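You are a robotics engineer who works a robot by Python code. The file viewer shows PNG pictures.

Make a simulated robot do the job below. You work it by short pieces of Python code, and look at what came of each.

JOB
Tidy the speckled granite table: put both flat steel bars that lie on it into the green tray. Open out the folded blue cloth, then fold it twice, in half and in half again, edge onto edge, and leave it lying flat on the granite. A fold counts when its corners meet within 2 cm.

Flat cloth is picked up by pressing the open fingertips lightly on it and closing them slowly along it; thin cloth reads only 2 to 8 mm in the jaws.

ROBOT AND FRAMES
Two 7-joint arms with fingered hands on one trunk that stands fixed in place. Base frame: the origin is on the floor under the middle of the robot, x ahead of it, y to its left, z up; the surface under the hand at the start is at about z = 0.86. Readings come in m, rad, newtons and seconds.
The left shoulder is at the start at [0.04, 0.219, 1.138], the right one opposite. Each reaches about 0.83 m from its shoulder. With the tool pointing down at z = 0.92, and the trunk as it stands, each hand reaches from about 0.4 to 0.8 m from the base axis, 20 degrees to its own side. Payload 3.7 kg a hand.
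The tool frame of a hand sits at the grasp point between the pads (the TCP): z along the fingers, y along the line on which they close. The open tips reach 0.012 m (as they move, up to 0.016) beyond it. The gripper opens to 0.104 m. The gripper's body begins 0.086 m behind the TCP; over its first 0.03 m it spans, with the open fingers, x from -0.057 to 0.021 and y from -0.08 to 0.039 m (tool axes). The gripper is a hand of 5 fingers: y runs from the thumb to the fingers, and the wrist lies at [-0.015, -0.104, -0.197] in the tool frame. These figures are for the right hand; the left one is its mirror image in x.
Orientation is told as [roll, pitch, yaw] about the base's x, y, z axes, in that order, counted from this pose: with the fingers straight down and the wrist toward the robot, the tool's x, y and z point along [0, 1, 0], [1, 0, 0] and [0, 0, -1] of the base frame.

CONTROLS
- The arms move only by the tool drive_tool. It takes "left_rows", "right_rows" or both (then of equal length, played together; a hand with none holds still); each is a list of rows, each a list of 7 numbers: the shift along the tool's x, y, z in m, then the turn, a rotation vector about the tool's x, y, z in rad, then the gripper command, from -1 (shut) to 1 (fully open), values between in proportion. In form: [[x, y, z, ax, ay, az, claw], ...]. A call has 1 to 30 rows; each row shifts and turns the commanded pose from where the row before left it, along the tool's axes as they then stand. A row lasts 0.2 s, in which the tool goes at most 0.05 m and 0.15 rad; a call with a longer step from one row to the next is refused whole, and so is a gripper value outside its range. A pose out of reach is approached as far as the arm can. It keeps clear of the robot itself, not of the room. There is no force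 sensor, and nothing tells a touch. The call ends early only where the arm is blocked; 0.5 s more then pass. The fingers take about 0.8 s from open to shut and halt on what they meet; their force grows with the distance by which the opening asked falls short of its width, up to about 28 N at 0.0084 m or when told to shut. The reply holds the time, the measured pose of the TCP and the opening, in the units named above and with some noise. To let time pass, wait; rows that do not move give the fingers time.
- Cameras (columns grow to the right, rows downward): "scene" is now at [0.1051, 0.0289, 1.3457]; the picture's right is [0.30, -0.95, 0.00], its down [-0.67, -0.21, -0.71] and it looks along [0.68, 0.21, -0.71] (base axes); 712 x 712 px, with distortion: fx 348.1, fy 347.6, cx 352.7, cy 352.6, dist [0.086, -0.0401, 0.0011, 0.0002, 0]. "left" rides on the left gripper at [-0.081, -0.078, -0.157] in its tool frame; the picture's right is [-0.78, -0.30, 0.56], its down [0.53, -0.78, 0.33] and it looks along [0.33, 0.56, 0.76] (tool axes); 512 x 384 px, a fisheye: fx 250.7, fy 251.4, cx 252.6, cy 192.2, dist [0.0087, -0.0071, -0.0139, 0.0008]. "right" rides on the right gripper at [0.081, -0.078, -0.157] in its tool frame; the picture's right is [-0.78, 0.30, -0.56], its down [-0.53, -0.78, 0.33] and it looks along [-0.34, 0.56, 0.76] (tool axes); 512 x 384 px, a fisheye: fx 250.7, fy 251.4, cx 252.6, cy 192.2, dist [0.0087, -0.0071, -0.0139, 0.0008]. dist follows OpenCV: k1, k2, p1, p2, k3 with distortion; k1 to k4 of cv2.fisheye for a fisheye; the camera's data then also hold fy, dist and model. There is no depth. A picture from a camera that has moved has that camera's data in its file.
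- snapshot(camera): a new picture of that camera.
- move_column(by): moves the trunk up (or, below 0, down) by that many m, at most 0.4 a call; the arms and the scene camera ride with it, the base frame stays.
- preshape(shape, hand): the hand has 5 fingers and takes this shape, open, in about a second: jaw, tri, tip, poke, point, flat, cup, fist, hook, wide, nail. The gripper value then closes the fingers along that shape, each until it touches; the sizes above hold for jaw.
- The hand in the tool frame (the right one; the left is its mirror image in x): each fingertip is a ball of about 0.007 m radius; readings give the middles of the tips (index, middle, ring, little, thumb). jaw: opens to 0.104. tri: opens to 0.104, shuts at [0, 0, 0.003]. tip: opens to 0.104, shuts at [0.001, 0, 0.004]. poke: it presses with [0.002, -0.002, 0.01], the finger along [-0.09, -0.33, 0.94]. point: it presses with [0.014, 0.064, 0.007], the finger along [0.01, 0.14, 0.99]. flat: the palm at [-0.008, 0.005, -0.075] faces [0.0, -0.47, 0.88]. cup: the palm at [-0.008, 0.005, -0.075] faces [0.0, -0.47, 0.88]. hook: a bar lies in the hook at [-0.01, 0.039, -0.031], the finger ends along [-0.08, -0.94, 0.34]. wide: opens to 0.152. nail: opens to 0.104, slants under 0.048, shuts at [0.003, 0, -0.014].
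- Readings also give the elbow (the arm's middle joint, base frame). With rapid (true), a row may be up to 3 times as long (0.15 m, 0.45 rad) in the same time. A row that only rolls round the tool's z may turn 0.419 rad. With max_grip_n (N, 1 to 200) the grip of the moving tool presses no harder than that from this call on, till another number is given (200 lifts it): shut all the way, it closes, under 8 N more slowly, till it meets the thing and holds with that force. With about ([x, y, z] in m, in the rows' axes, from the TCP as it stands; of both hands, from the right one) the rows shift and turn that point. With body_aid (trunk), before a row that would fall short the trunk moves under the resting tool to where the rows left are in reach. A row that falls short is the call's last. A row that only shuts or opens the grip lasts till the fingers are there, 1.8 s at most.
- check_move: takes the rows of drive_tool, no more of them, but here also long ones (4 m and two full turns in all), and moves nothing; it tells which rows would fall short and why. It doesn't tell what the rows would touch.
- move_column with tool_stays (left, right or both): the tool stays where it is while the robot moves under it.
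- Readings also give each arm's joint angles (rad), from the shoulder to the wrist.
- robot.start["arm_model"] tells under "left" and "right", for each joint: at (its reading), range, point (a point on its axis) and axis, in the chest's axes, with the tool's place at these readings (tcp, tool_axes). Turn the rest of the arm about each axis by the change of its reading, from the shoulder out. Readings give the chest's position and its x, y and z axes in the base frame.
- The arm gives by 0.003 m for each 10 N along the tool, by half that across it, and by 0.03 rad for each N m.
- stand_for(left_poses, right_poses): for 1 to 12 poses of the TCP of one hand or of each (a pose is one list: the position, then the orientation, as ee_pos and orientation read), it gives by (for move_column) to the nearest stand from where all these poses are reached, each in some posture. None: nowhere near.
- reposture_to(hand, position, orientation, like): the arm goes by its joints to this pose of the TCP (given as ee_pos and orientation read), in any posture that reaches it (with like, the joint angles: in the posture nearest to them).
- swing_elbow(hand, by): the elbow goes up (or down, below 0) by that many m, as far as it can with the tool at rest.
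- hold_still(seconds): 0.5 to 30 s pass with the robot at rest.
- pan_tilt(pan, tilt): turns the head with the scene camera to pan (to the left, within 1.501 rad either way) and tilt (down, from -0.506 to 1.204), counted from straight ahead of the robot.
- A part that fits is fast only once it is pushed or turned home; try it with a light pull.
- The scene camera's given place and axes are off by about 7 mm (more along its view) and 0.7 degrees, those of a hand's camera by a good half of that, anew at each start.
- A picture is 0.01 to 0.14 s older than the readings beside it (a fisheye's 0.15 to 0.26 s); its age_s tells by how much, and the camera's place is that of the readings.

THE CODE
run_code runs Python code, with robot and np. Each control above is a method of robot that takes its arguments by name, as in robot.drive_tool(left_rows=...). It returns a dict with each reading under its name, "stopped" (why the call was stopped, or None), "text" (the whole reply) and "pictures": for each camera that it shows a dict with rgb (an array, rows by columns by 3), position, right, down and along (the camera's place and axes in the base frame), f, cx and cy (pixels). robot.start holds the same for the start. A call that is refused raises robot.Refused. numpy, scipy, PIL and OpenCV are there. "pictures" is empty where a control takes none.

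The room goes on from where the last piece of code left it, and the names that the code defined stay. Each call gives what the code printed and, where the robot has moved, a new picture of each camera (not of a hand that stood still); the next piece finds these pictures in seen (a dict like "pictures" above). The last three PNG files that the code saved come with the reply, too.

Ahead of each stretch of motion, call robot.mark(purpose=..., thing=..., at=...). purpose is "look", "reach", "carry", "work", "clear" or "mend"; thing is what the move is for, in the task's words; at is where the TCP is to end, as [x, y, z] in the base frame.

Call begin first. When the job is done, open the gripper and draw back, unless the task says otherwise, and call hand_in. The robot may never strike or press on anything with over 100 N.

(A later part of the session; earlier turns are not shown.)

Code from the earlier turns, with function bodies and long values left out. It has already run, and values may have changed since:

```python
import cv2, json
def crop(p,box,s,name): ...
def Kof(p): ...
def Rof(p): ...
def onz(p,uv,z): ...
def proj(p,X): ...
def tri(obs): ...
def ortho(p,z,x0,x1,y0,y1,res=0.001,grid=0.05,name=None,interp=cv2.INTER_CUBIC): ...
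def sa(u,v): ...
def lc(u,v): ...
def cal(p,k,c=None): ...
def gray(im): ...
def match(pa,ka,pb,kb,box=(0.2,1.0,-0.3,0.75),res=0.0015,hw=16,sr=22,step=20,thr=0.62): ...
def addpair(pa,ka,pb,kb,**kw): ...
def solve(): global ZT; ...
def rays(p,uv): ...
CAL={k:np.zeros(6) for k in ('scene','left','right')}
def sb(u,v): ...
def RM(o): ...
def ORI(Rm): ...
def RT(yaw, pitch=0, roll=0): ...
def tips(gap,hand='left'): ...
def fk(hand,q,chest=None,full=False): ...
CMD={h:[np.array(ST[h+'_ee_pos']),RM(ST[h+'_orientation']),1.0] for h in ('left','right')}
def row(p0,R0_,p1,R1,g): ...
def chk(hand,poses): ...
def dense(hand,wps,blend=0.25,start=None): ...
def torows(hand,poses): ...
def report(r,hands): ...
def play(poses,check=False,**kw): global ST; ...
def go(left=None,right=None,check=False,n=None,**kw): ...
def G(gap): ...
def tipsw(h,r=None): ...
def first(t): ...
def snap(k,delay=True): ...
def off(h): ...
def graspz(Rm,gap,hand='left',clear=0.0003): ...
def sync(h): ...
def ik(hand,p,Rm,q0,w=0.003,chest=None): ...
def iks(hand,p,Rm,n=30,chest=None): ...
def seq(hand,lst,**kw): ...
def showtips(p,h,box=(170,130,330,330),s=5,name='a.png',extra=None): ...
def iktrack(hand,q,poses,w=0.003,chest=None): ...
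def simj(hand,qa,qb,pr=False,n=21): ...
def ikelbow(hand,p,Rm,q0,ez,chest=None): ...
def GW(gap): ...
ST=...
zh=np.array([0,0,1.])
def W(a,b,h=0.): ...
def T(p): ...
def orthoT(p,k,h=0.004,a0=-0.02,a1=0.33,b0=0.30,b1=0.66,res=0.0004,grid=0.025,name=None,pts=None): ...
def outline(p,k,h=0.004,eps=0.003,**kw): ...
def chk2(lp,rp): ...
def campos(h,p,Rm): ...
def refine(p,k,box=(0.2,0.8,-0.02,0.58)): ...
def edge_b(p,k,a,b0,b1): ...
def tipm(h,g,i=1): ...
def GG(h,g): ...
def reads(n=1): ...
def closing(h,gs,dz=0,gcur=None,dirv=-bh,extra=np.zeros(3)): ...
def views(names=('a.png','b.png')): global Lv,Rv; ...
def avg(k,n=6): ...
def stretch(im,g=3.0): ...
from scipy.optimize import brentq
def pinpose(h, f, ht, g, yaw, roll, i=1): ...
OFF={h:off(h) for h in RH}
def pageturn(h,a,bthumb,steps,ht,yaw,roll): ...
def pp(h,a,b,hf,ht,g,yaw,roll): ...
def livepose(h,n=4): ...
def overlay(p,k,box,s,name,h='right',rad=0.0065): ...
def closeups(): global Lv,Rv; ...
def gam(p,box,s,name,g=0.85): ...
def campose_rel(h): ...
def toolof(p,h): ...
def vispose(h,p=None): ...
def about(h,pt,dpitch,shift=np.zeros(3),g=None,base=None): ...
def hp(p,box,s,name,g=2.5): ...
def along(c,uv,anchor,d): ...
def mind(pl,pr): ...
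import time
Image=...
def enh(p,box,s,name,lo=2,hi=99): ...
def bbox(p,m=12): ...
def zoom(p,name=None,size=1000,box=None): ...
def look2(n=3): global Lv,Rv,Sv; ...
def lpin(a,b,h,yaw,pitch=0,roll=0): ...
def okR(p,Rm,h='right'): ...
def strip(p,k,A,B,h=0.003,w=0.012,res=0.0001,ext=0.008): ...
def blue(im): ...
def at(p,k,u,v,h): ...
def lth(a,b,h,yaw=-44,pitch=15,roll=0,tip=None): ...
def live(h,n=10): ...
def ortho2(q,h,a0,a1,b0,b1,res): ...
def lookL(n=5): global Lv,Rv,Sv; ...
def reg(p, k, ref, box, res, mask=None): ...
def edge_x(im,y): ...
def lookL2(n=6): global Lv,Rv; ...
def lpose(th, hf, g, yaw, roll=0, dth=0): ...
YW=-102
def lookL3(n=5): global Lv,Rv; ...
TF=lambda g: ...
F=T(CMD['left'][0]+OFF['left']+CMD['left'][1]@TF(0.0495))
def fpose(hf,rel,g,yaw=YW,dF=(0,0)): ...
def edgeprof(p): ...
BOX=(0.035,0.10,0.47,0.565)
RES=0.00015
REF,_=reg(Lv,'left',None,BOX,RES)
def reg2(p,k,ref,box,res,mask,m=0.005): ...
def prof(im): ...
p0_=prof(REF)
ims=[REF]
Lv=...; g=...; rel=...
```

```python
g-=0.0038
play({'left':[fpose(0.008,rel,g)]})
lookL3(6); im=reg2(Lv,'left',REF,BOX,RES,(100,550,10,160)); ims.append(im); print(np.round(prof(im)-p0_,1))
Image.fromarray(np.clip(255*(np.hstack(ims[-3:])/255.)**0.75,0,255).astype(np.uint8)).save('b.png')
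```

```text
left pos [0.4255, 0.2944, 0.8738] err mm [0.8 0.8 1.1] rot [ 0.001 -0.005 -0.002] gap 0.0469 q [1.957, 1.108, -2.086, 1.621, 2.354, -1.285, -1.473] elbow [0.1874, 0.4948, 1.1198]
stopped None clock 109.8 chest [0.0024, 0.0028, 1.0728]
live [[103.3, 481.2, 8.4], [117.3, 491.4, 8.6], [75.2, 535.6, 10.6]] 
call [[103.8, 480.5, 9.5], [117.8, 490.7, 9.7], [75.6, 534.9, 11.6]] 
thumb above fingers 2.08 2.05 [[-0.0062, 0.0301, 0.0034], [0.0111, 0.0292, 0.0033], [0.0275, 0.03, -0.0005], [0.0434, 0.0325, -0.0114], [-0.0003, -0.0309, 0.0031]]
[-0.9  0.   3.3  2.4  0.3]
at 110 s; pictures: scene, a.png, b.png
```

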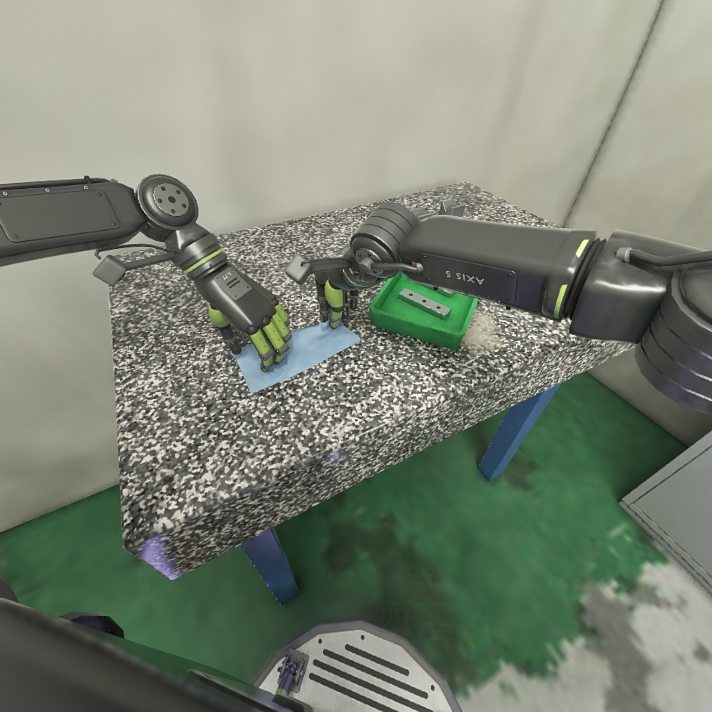

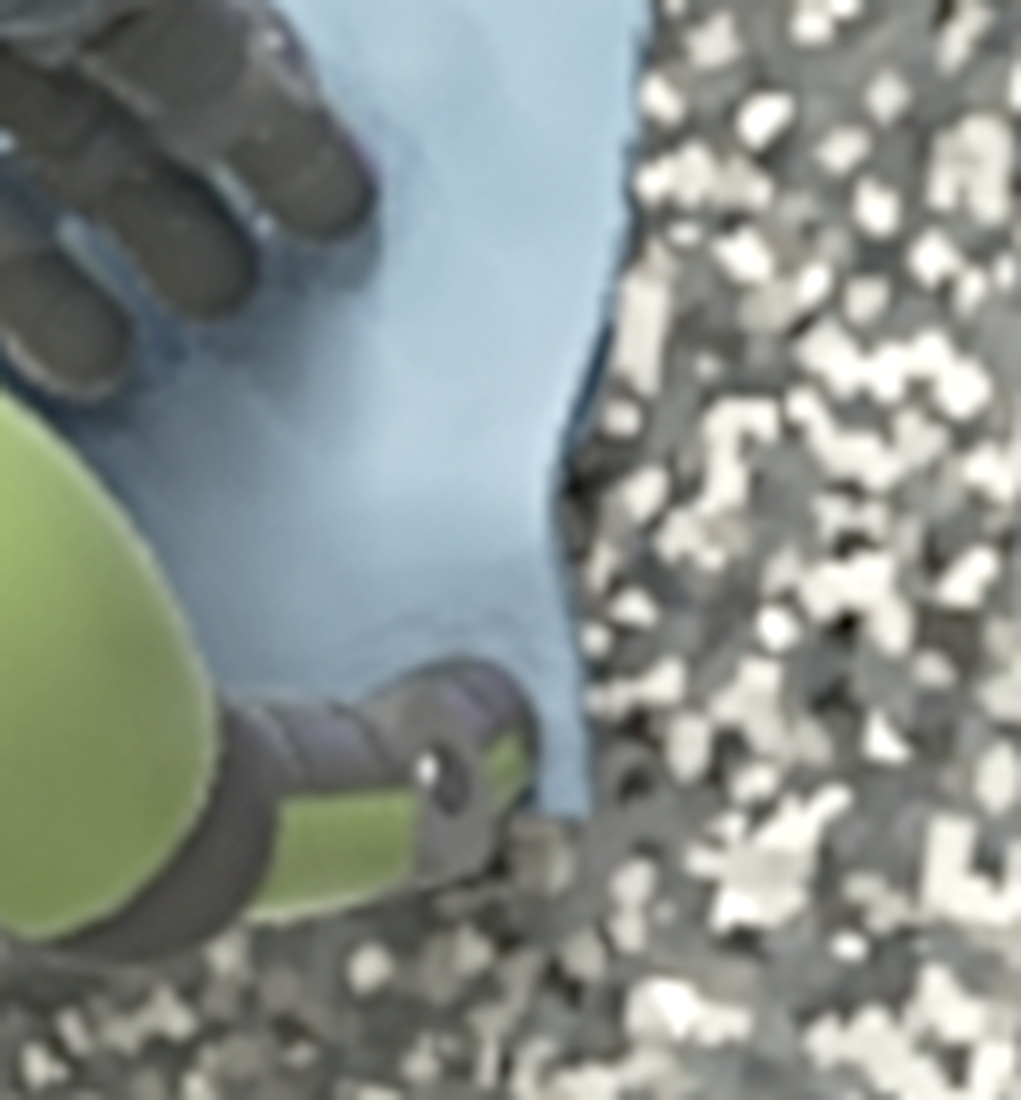

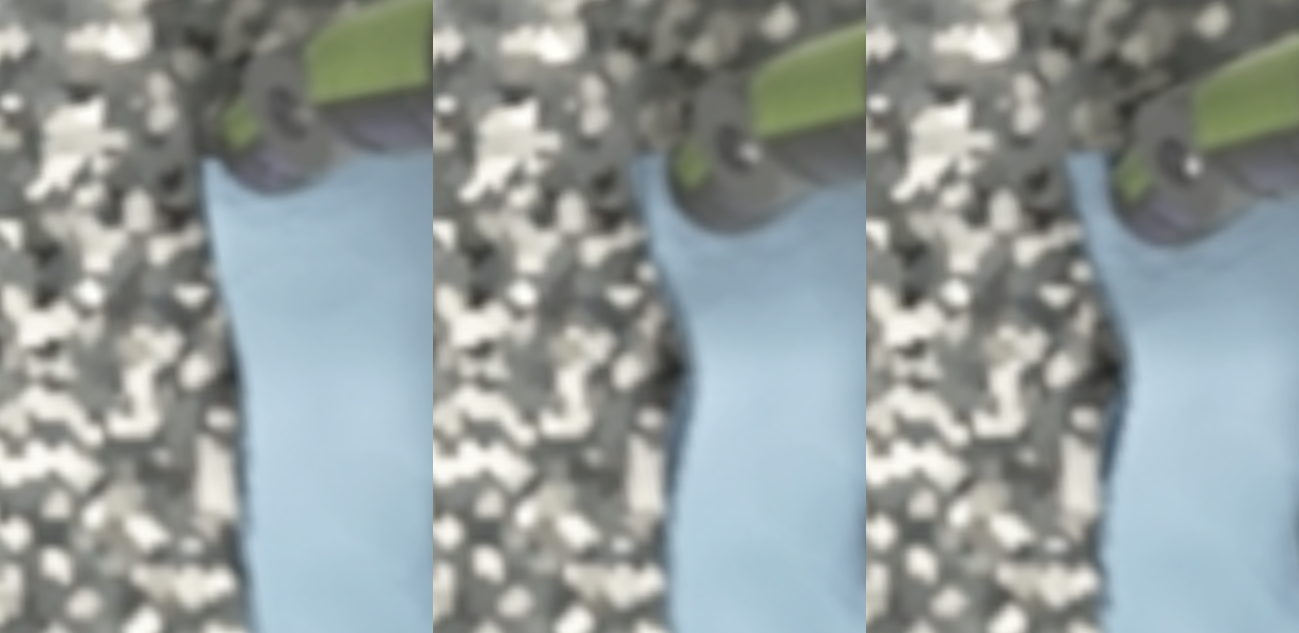

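```python
def fresh(h,n=4):
    time.sleep(0.5); snap(h); return live(h,n)
m,s,Lv=fresh('left'); REF=reg2(Lv,'left',REF,BOX,RES,(100,550,10,160)); p0_=prof(REF); ims=[REF]
for i in range(3):
    g-=0.0036; rel-=0.0004
    play({'left':[fpose(0.008,rel,g)]})
    m,s,Lv=fresh('left'); im=reg2(Lv,'left',REF,BOX,RES,(100,550,10,160)); ims.append(im); d=prof(im)-p0_
    print('step',i,round(g,4),round(rel,4),np.round(m[[0,1,4]],1).tolist(),'moved',np.round(d,1))
    if d[-1]>1.0: break
lookL3(6); Image.fromarray(np.clip(255*(np.hstack(ims[-4:])/255.)**0.75,0,255).astype(np.uint8)).save('b.png')
```

```text
left pos [0.4244, 0.2933, 0.8737] err mm [0.  1.5 1.2] rot [ 0.004 -0.003 -0.004] gap 0.0395 q [1.955, 1.108, -2.084, 1.625, 2.356, -1.285, -1.473] elbow [0.1874, 0.4948, 1.1198]
stopped None clock 110.5 chest [0.0023, 0.0026, 1.0728]
step 0 0.0435 0.0024 [[103.8, 480.3, 9.1], [118.2, 489.8, 8.4], [78.8, 529.2, 10.8]] moved [0.6 2.4 4.3 2.  3. ]
live [[103.8, 480.3, 9.1], [118.2, 489.8, 8.4], [78.8, 529.2, 10.8]] 
call [[102.6, 480.2, 9.1], [117.0, 489.6, 8.4], [77.7, 529.1, 10.9]] 
thumb above fingers 2.04 2.17 [[-0.0065, 0.0284, 0.0038], [0.0107, 0.0283, 0.0046], [0.0284, 0.0237, -0.0004], [0.0424, 0.0264, -0.0122], [-0.0009, -0.0262, 0.0035]]
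at 111 s; pictures: scene, left, a.png, b.png
```

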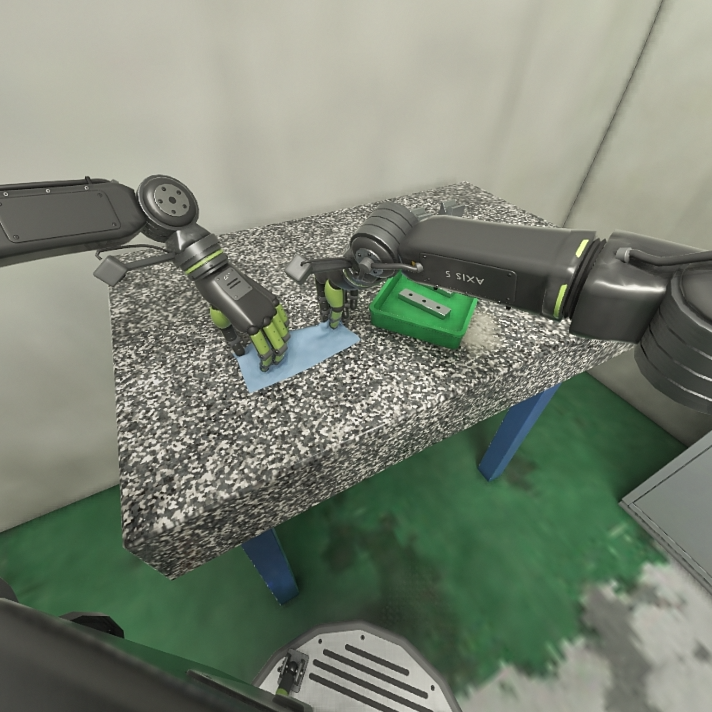

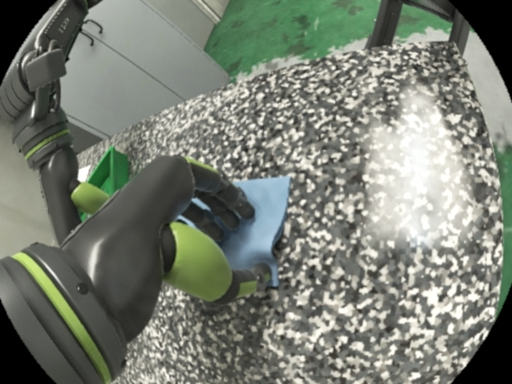

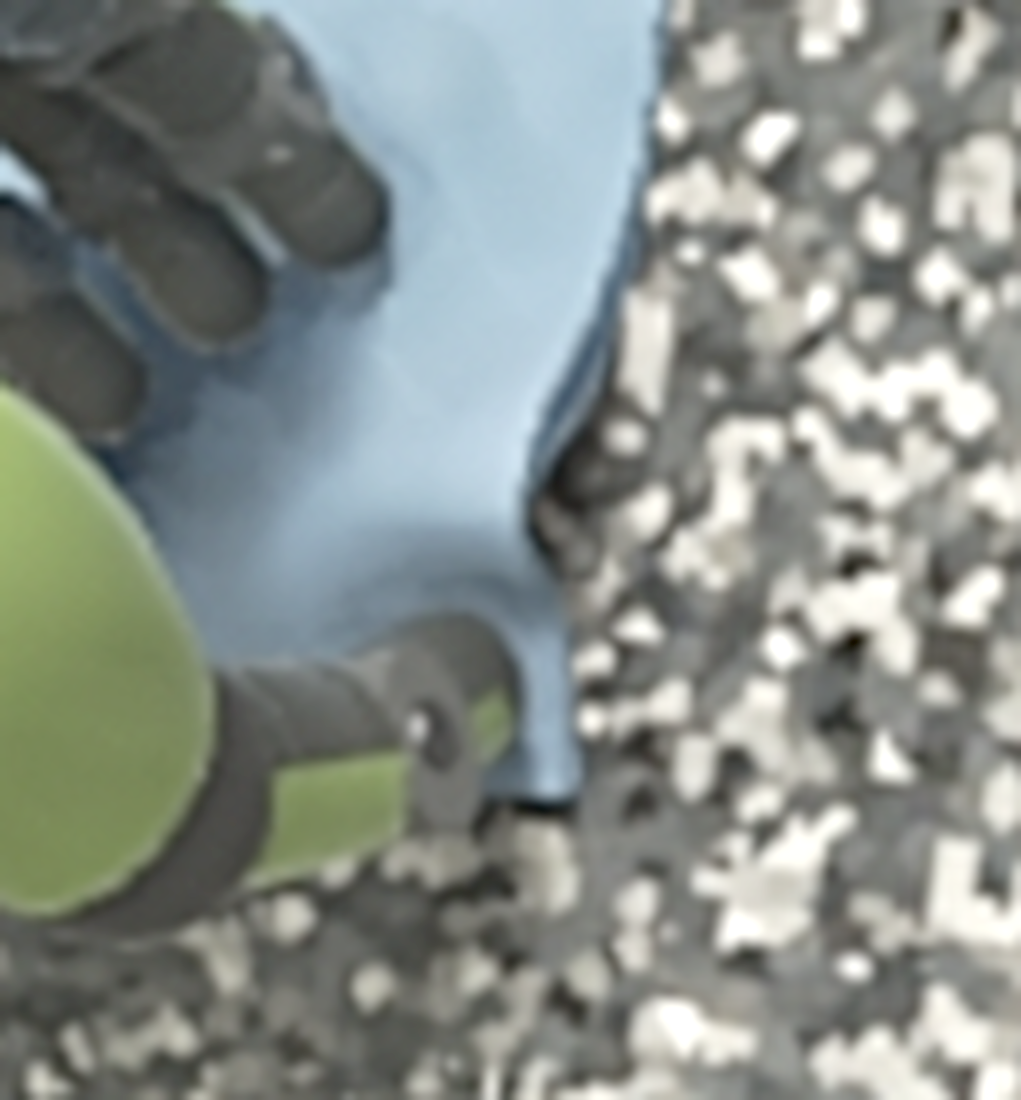

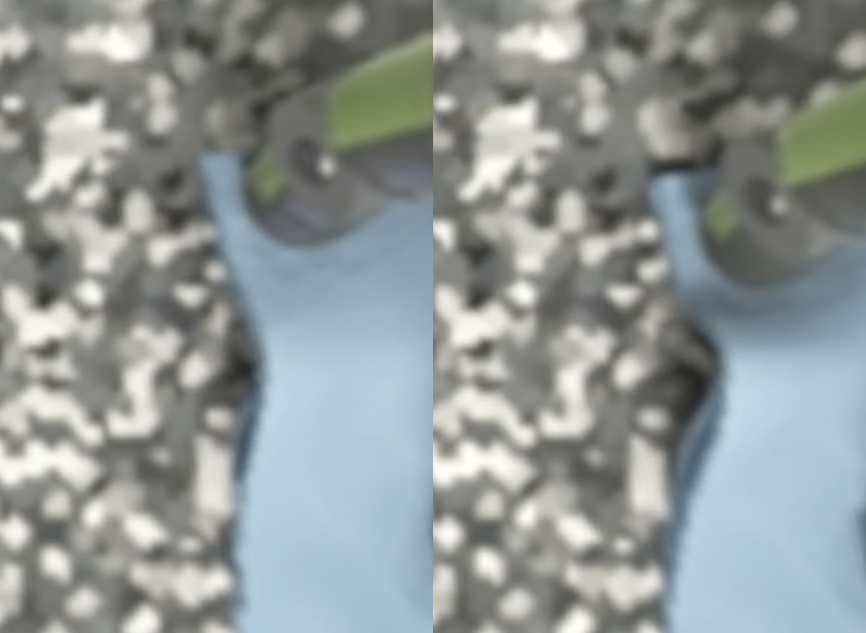

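```python
YP=dict(yaw=-95,pitch=12); TT=np.array([0.0,-0.0335,0.003])
def lt(a,b,h,**kw): return (*lth(a,b,h,tip=TT,**{**YP,**kw}),GW(0.052))
ps=[fpose(0.008,0.0012,0.0435),fpose(0.008,0.0012,0.048),fpose(0.008,0.0012,0.052),fpose(0.013,0.002,0.052),lt(0.064,0.538,0.018,yaw=-99,pitch=5),lt(0.056,0.536,0.015,yaw=-96,pitch=10),lt(0.053,0.535,0.0105),lt(0.053,0.535,0.0085)]
play({'left':ps},check=True)
robot.mark(purpose='mend',thing='blue cloth: hook the upper layer at its corner',at=list(map(float,ps[-1][0])))
play({'left':ps}); time.sleep(0.5); lookL3()
orthoT(Lv,'left',0.004,0.03,0.13,0.46,0.56,0.0001,name='b.png',pts=T(tipsw('left')));
```

```text
8 rows: every row is in reach
left fingertips at the last pose, as now bent (base frame): [[0.404, 0.282, 0.88], [0.421, 0.281, 0.88], [0.438, 0.285, 0.883], [0.453, 0.284, 0.895], [0.414, 0.332, 0.87]]
left pos [0.4133, 0.3092, 0.8797] err mm [1.1 2.2 1.6] rot [ 0.003 -0.    -0.001] gap 0.0525 q [1.873, 1.241, -2.025, 1.574, 2.532, -1.3, -1.559] elbow [0.1575, 0.5107, 1.1021]
stopped None clock 112.9 chest [0.0022, 0.003, 1.0728]
live [[91.2, 480.8, 22.7], [104.8, 490.9, 22.2], [53.9, 533.6, 9.8]] 
call [[90.4, 482.3, 23.0], [104.0, 492.4, 22.4], [53.1, 535.0, 9.8]] 
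thumb above fingers -12.71 -12.88 [[-0.0055, 0.0327, 0.0035], [0.0114, 0.0335, 0.0042], [0.0285, 0.0327, -0.0002], [0.0431, 0.0356, -0.0122], [-0.0003, -0.033, 0.0032]]
at 113 s; pictures: scene, left, a.png, b.png
```

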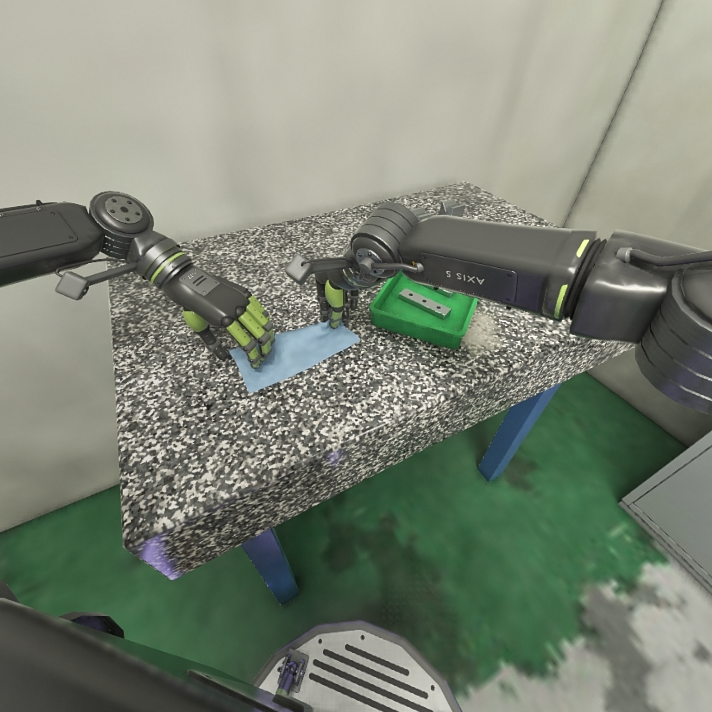

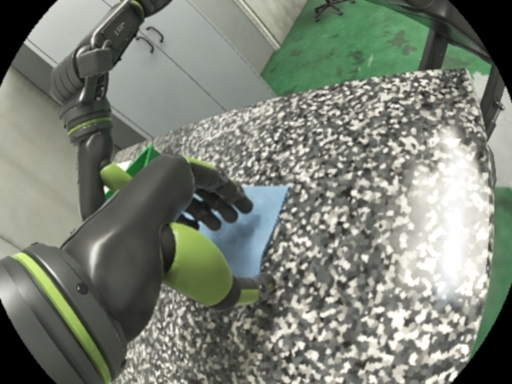

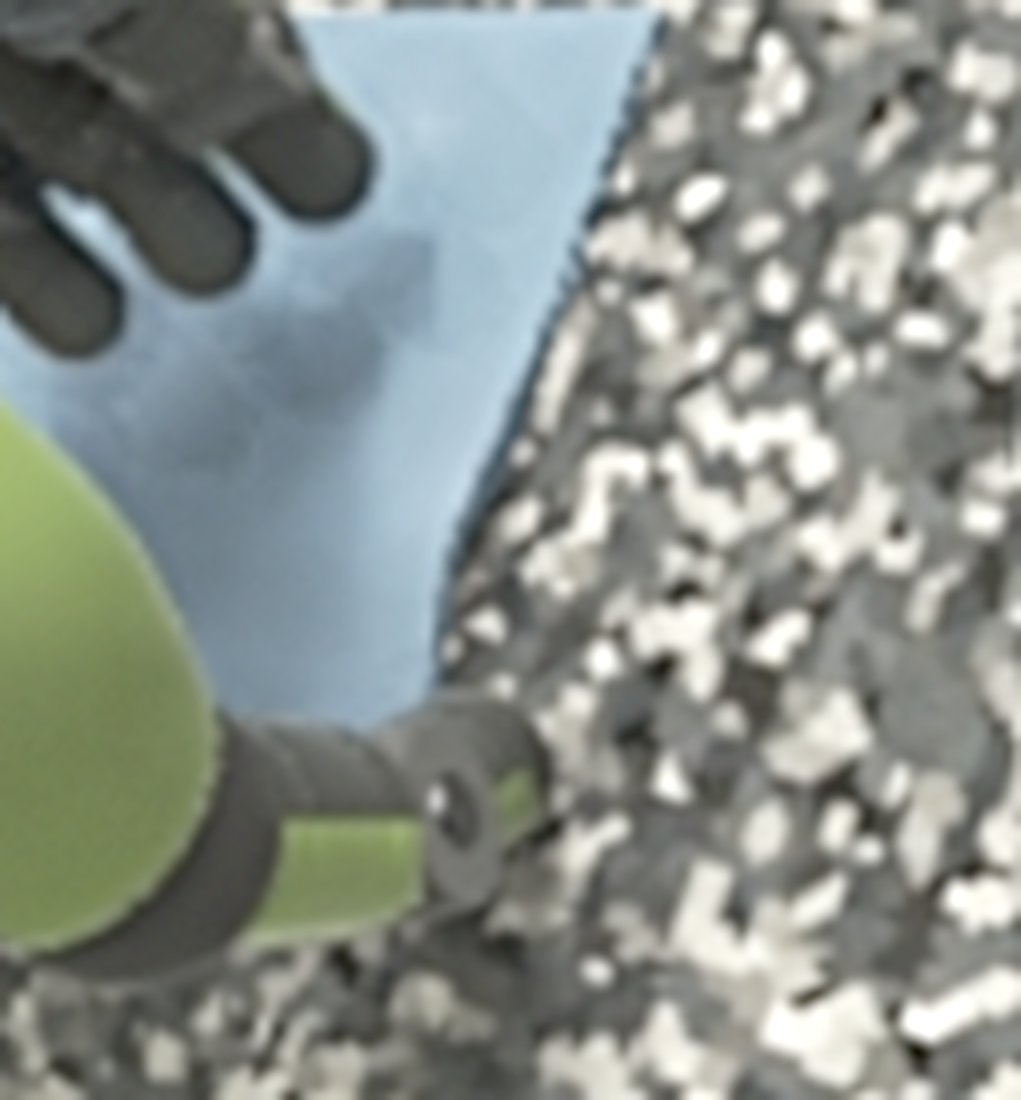

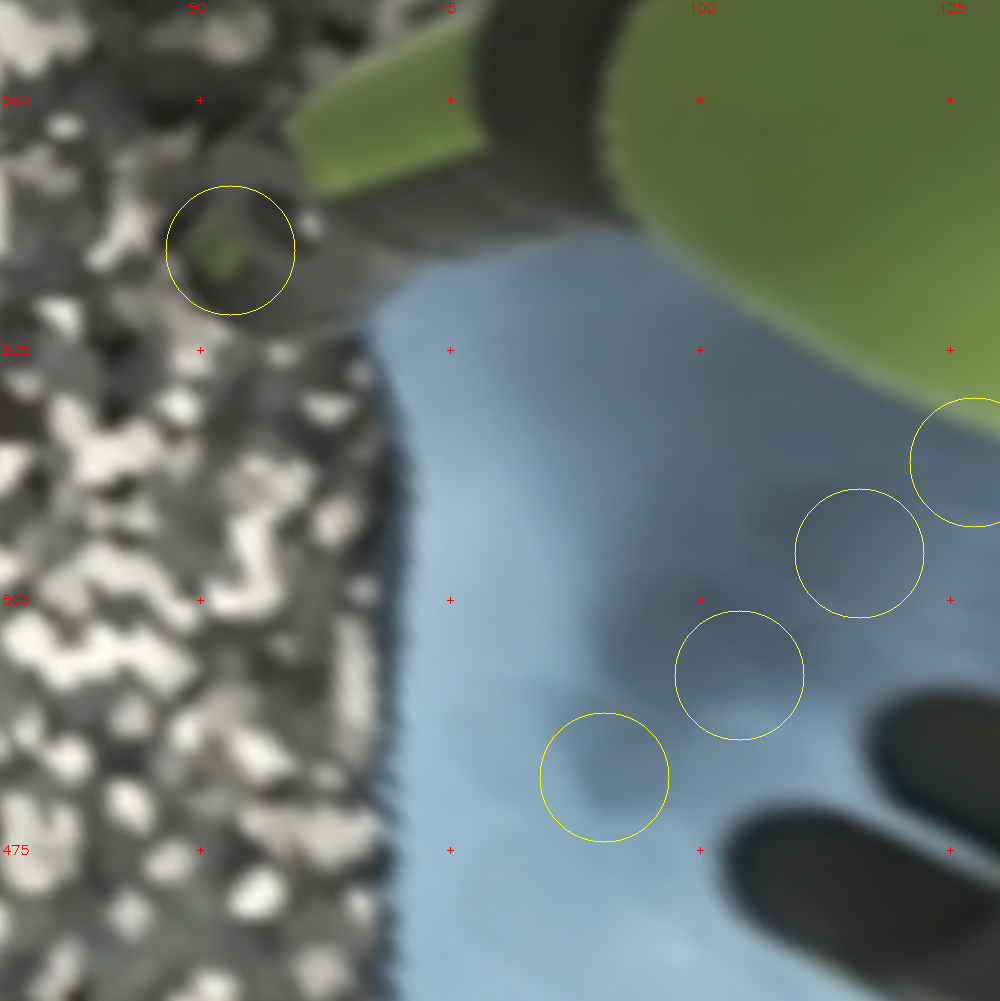

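```python
ps=[lt(a,0.535,h) for a,h in ((0.0535,0.0068),(0.054,0.0058),(0.056,0.0060),(0.058,0.0062),(0.0595,0.0078),(0.061,0.0098),(0.0625,0.0118),(0.064,0.0138),(0.0655,0.0158))]
robot.mark(purpose='work',thing='blue cloth: hook the upper layer at its corner',at=list(map(float,ps[-1][0])))
play({'left':ps}); time.sleep(0.5); lookL3()
Rv=avg('right',4); orthoT(Rv,'right',0.004,0.03,0.21,0.43,0.58,0.00016,name='b.png'); Sv=avg('scene',4); zoom(Sv,'c.png',1000,(195,315,285,405));
```

```text
left pos [0.4215, 0.2994, 0.8861] err mm [0.5 1.2 0.7] rot [ 0.003 -0.002 -0.001] gap 0.0523 q [1.862, 1.213, -1.99, 1.562, 2.532, -1.3, -1.531] elbow [0.1653, 0.5114, 1.0995]
stopped None clock 115.1 chest [0.0024, 0.0018, 1.0708]
live [[102.5, 481.6, 28.4], [116.1, 491.7, 27.9], [65.5, 534.3, 15.1]] 
call [[103.1, 481.1, 29.4], [116.7, 491.3, 28.9], [66.1, 533.9, 15.9]] 
thumb above fingers -13.05 -13.16 [[-0.0055, 0.0327, 0.0035], [0.0114, 0.0335, 0.0042], [0.0285, 0.0327, -0.0002], [0.0431, 0.0356, -0.0122], [0.0, -0.0329, 0.0035]]
at 115 s; pictures: scene, left, a.png, b.png, c.png
```

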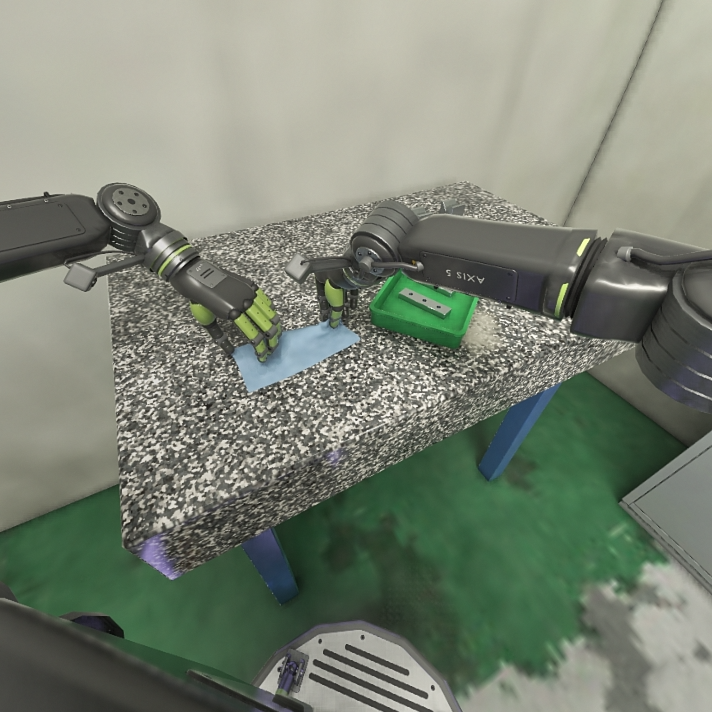

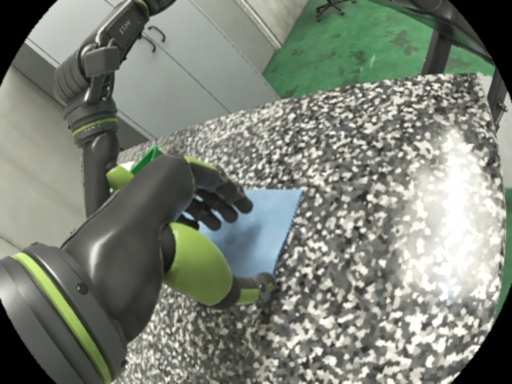

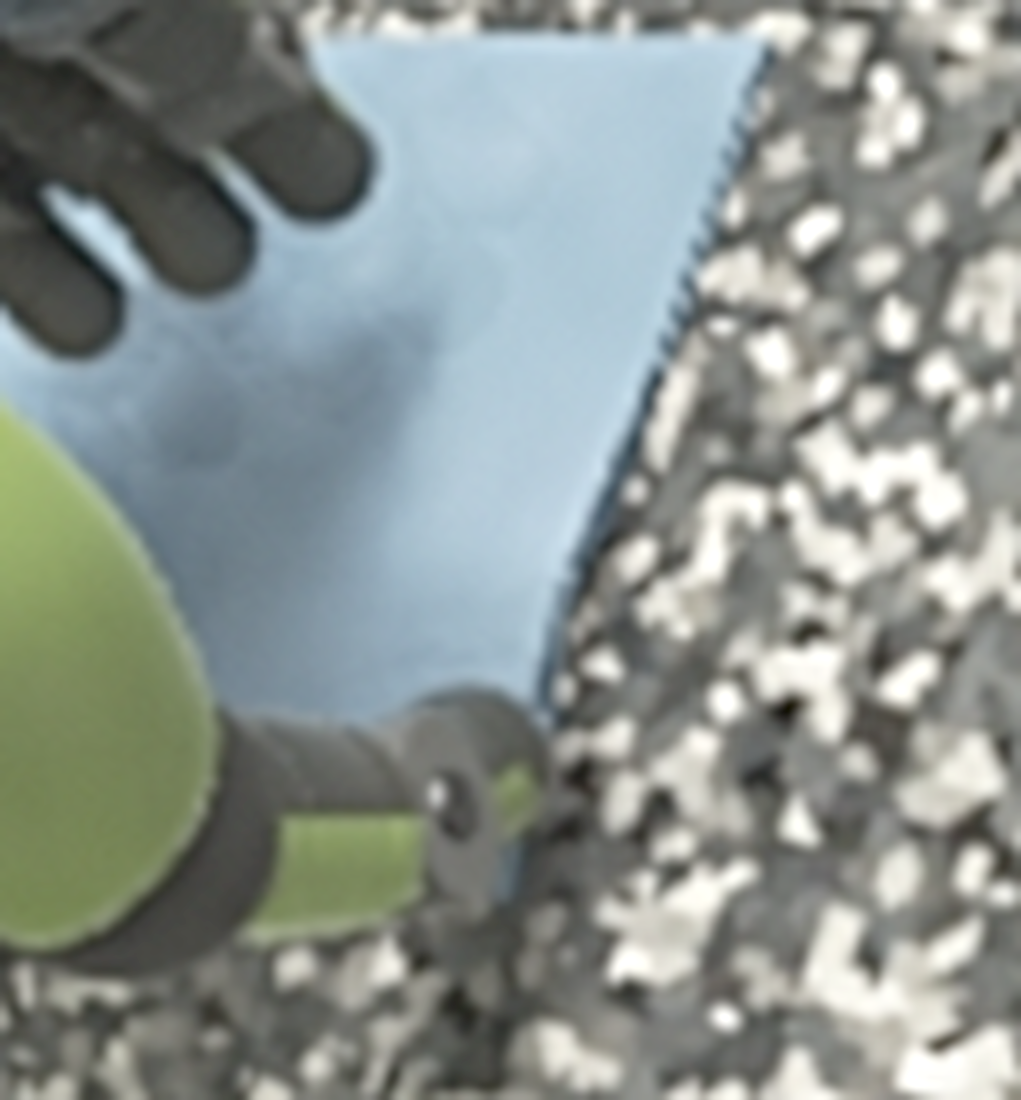

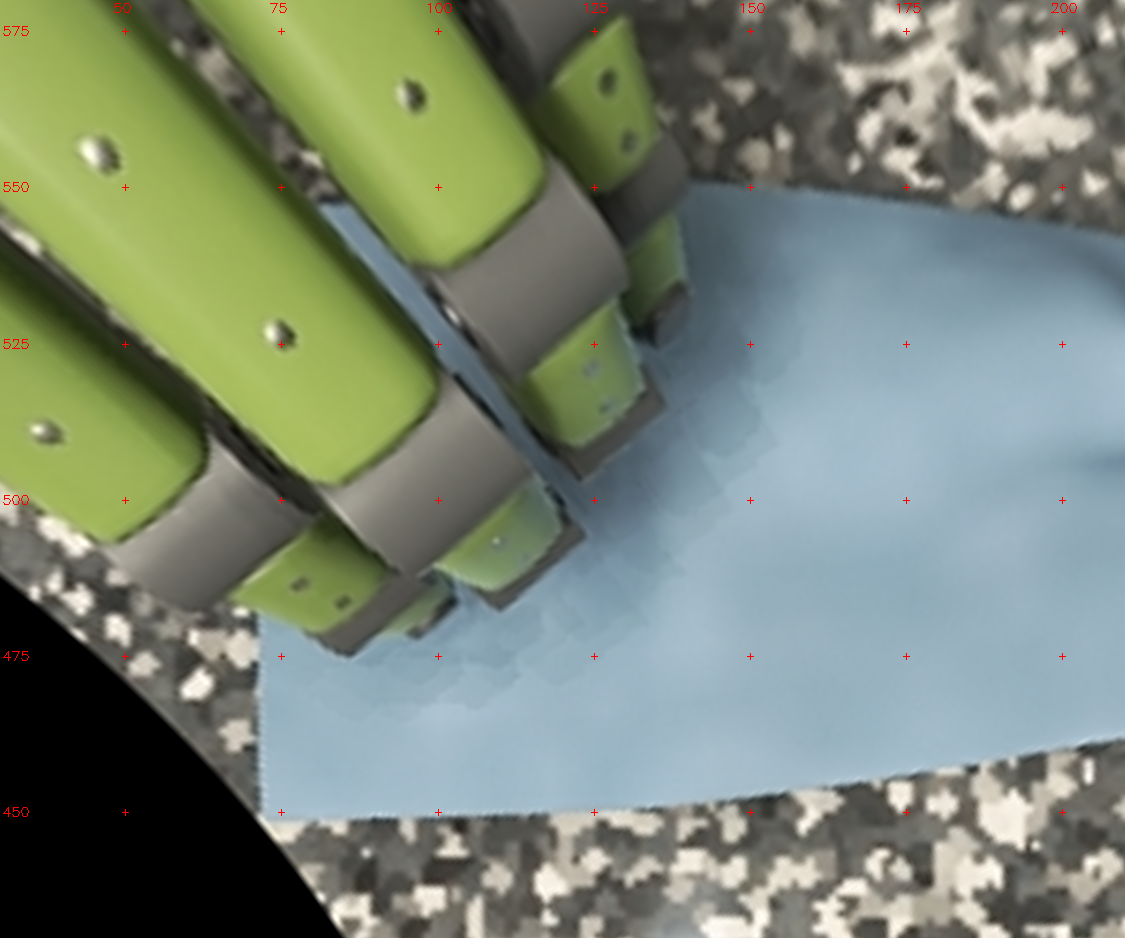

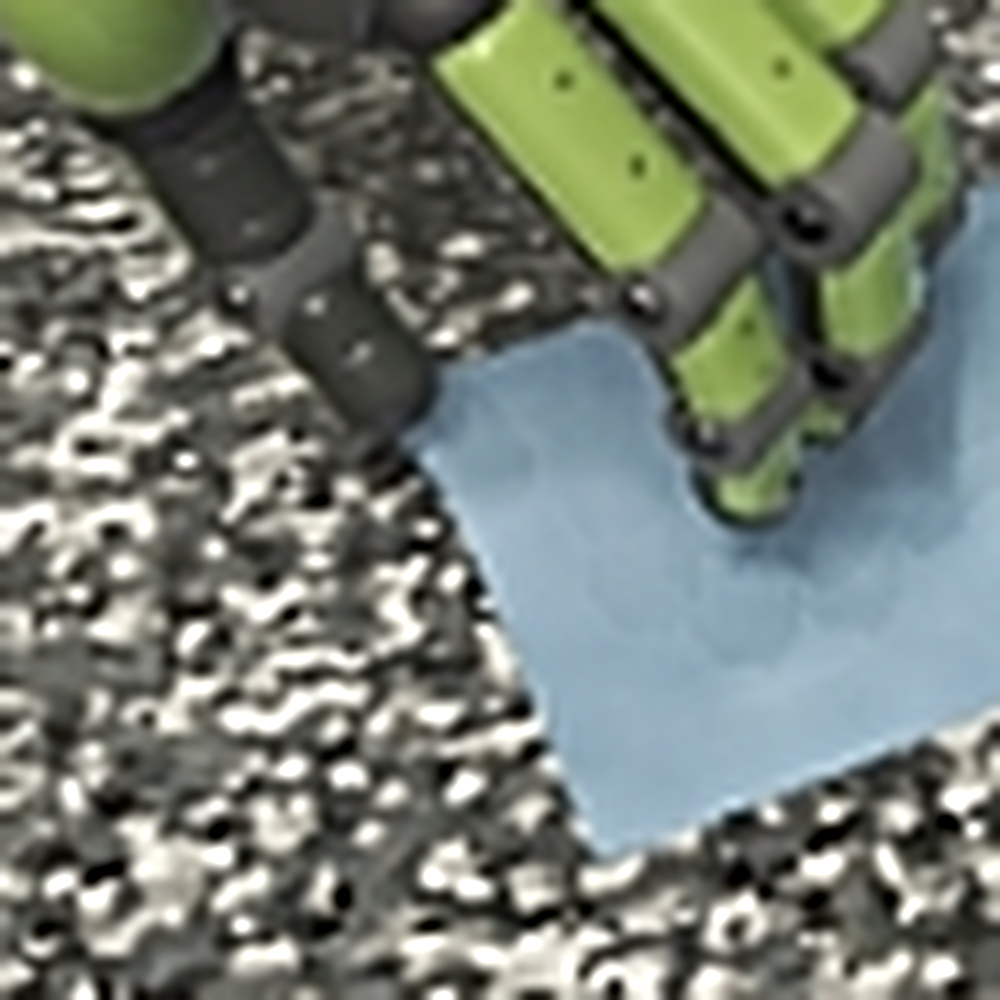

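```python
ps=[lt(0.056,0.540,0.016),lt(0.047,0.547,0.014)]
robot.mark(purpose='reach',thing='blue cloth: lower layer at its corner',at=list(map(float,ps[-1][0])))
play({'left':ps}); time.sleep(0.6); m,s,Lv=fresh('left',10); print(np.round(m[4],1),T(np.array(Lv['position'])))
im=zoom(Lv,None,1100,(215,190,315,300)); Image.fromarray(np.clip(255*(im/255.)**0.7,0,255).astype(np.uint8)).save('a.png')
im=orthoT(Lv,'left',0.003,0.05,0.09,0.44,0.555,0.0001,0); Image.fromarray(np.hstack([np.clip(255*(im/255.)**0.7,0,255).astype(np.uint8),blue(im)])).save('b.png')
```

```text
left pos [0.4182, 0.3202, 0.8834] err mm [ 1.8  0.5 -0.2] rot [ 0.003 -0.002 -0.001] gap 0.0523 q [1.819, 1.243, -1.972, 1.525, 2.524, -1.333, -1.583] elbow [0.1572, 0.5145, 1.1036]
stopped None clock 116.0 chest [0.0018, 0.0038, 1.0819]
[ 50.2 547.   12.6] [-0.0616  0.5535  0.1603]
at 116 s; pictures: scene, left, a.png, b.png
```

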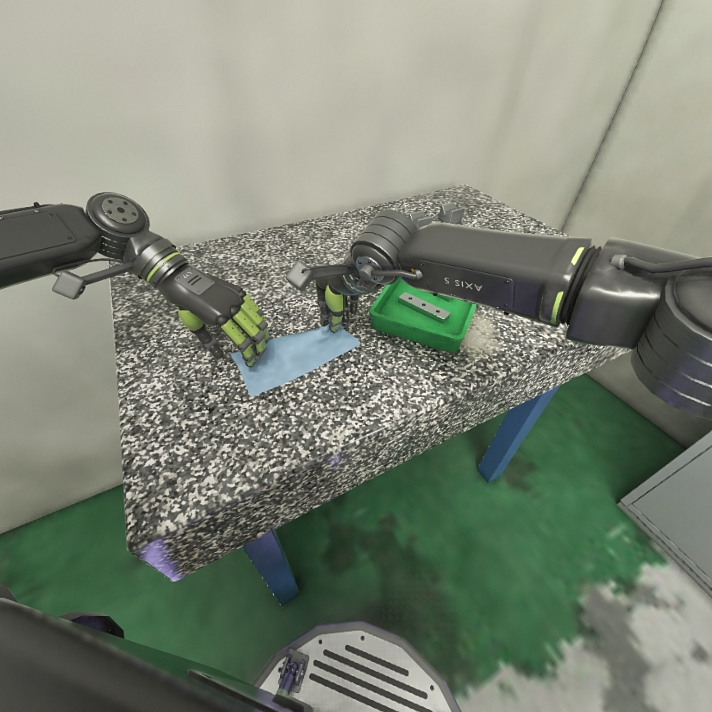

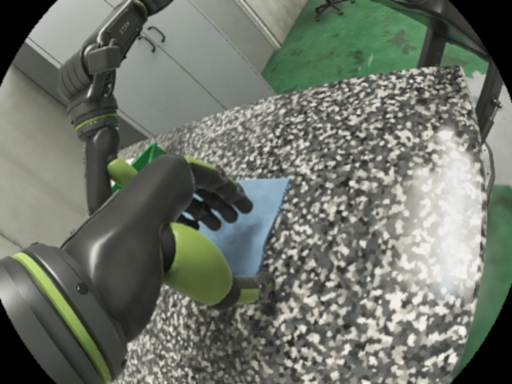

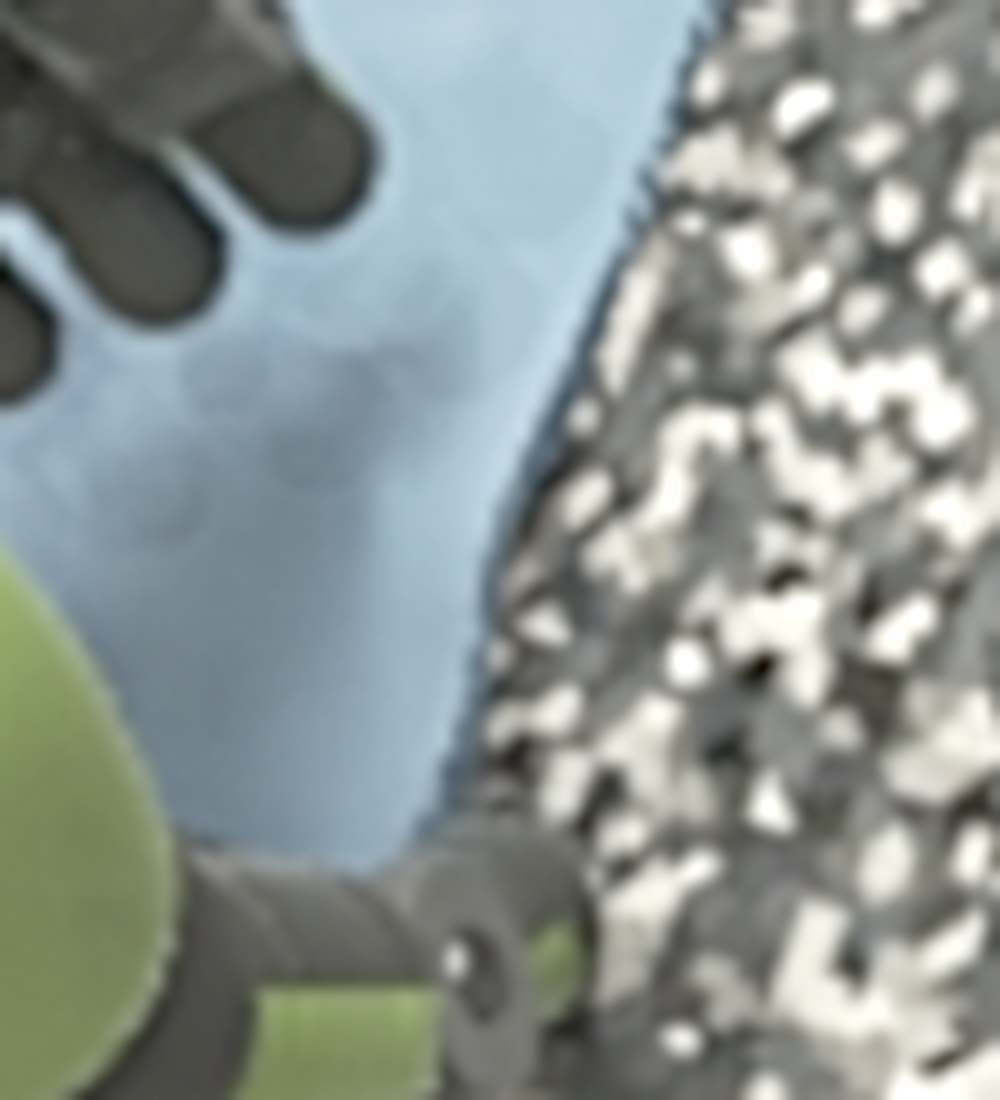

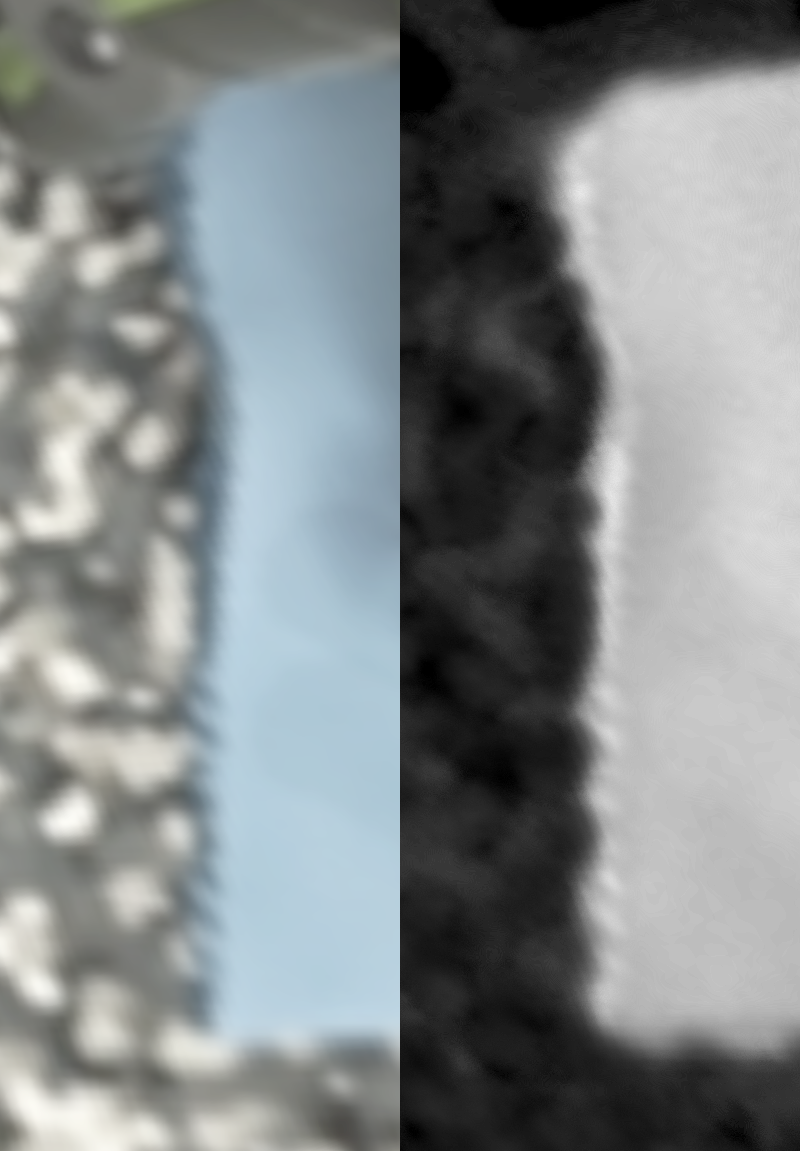

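```python
def ov(p,k,box,s,name,h,rad=0.007,gm=0.6,tips=None):
    q=cal(p,k); im=cv2.resize(p['rgb'][box[1]:box[3],box[0]:box[2]],None,fx=s,fy=s,interpolation=cv2.INTER_CUBIC); im=np.clip(255*(im/255.)**gm,0,255).astype(np.uint8)
    pos,Rt=toolof(p,h)
    for t in pos+np.array(ST[h+'_fingertips'] if tips is None else tips)@Rt.T:
        d=t-q['position']; d/=np.linalg.norm(d); e1=np.cross(d,zh); e1/=np.linalg.norm(e1); e2=np.cross(d,e1); th=np.linspace(0,2*np.pi,40)[:,None]
        uv=proj(q,t+rad*(np.cos(th)*e1+np.sin(th)*e2)); cv2.polylines(im,[((uv-box[:2]+.5)*s).astype(np.int32)],True,(255,0,0),1)
    Image.fromarray(im).save(name)
ov(Lv,'left',(195,185,300,310),9,'a.png','left'); print(CAL['left'])
```

```text
[ 0.0026 -0.0051 -0.0036 -0.0027  0.0093  0.0009]
at 116 s; pictures: a.png
```

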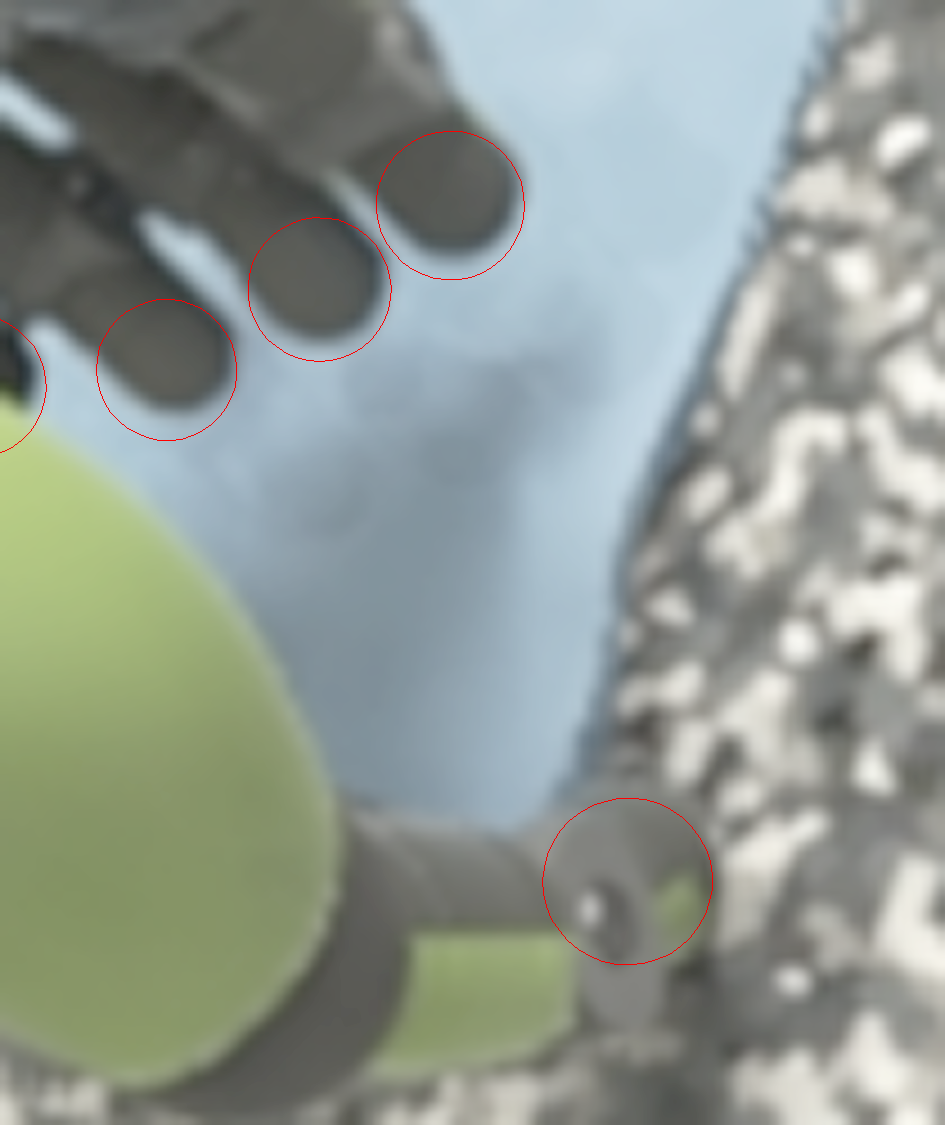

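```python
OFF['left']=np.array([0.0009,0.0012,0.0008]); YW=-95
def tpose(a,b,h,rel,g,yaw=None):
    yaw=YW if yaw is None else yaw
    tt=np.array([0.0,-0.0075-g/2,0.0031]); tf=TF(g)
    pt=brentq(lambda p:(RT(yaw,p,0)@(tt-tf))[2]-rel,-60,60); Rm=RT(yaw,pt,0)
    return (W(a,b,h)-Rm@tt-OFF['left'],Rm,GW(g))
ps=[tpose(0.053,0.543,0.016,-0.007,0.042),tpose(0.059,0.539,0.016,-0.004,0.032),tpose(0.0625,0.537,0.0155,-0.002,0.024),tpose(0.0628,0.537,0.0145,-0.002,0.024)]
robot.mark(purpose='reach',thing='blue cloth: lower layer at its corner',at=list(map(float,ps[-1][0])))
play({'left':ps})
def edgecheck(n=8,hh=0.0016):
    global Lv
    m,s,Lv=fresh('left',n); print('tips',np.round(m[[0,1,4]],1).tolist(),'call',np.round(T(tipsw('left'))[[0,1,4]]*1000,1).tolist())
    im=orthoT(Lv,'left',hh,0.045,0.105,0.47,0.56,0.0001,0); im=np.clip(255*(im/255.)**0.7,0,255).astype(np.uint8); bl=blue(im)
    for I in (im,bl):
        for t in m[[0,1,4]]/1000: cv2.drawMarker(I,(int((t[0]-0.045)/0.0001),int((0.56-t[1])/0.0001)),(255,0,0),cv2.MARKER_CROSS,20,1)
        for a in range(50,105,5): cv2.line(I,((a-45)*10,880),((a-45)*10,900),(255,0,0),1)
    Image.fromarray(np.hstack([im,bl])).save('b.png')
    im=zoom(Lv,None,1100,(205,185,325,315)); Image.fromarray(np.clip(255*(im/255.)**0.7,0,255).astype(np.uint8)).save('a.png')
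edgecheck()
```

```text
left pos [0.4219, 0.3152, 0.8802] err mm [0.4 0.2 1.9] rot [ 0.002 -0.001 -0.001] gap 0.0235 q [1.859, 1.213, -1.981, 1.585, 2.393, -1.295, -1.473] elbow [0.1637, 0.5111, 1.11]
stopped None clock 117.2 chest [0.0018, 0.0036, 1.0819]
tips [[82.3, 504.4, 16.1], [96.8, 514.3, 16.0], [63.7, 537.3, 13.8]] call [[82.4, 503.1, 17.7], [96.8, 513.0, 17.6], [63.7, 536.0, 15.4]]
at 117 s; pictures: scene, left, b.png, a.png
```

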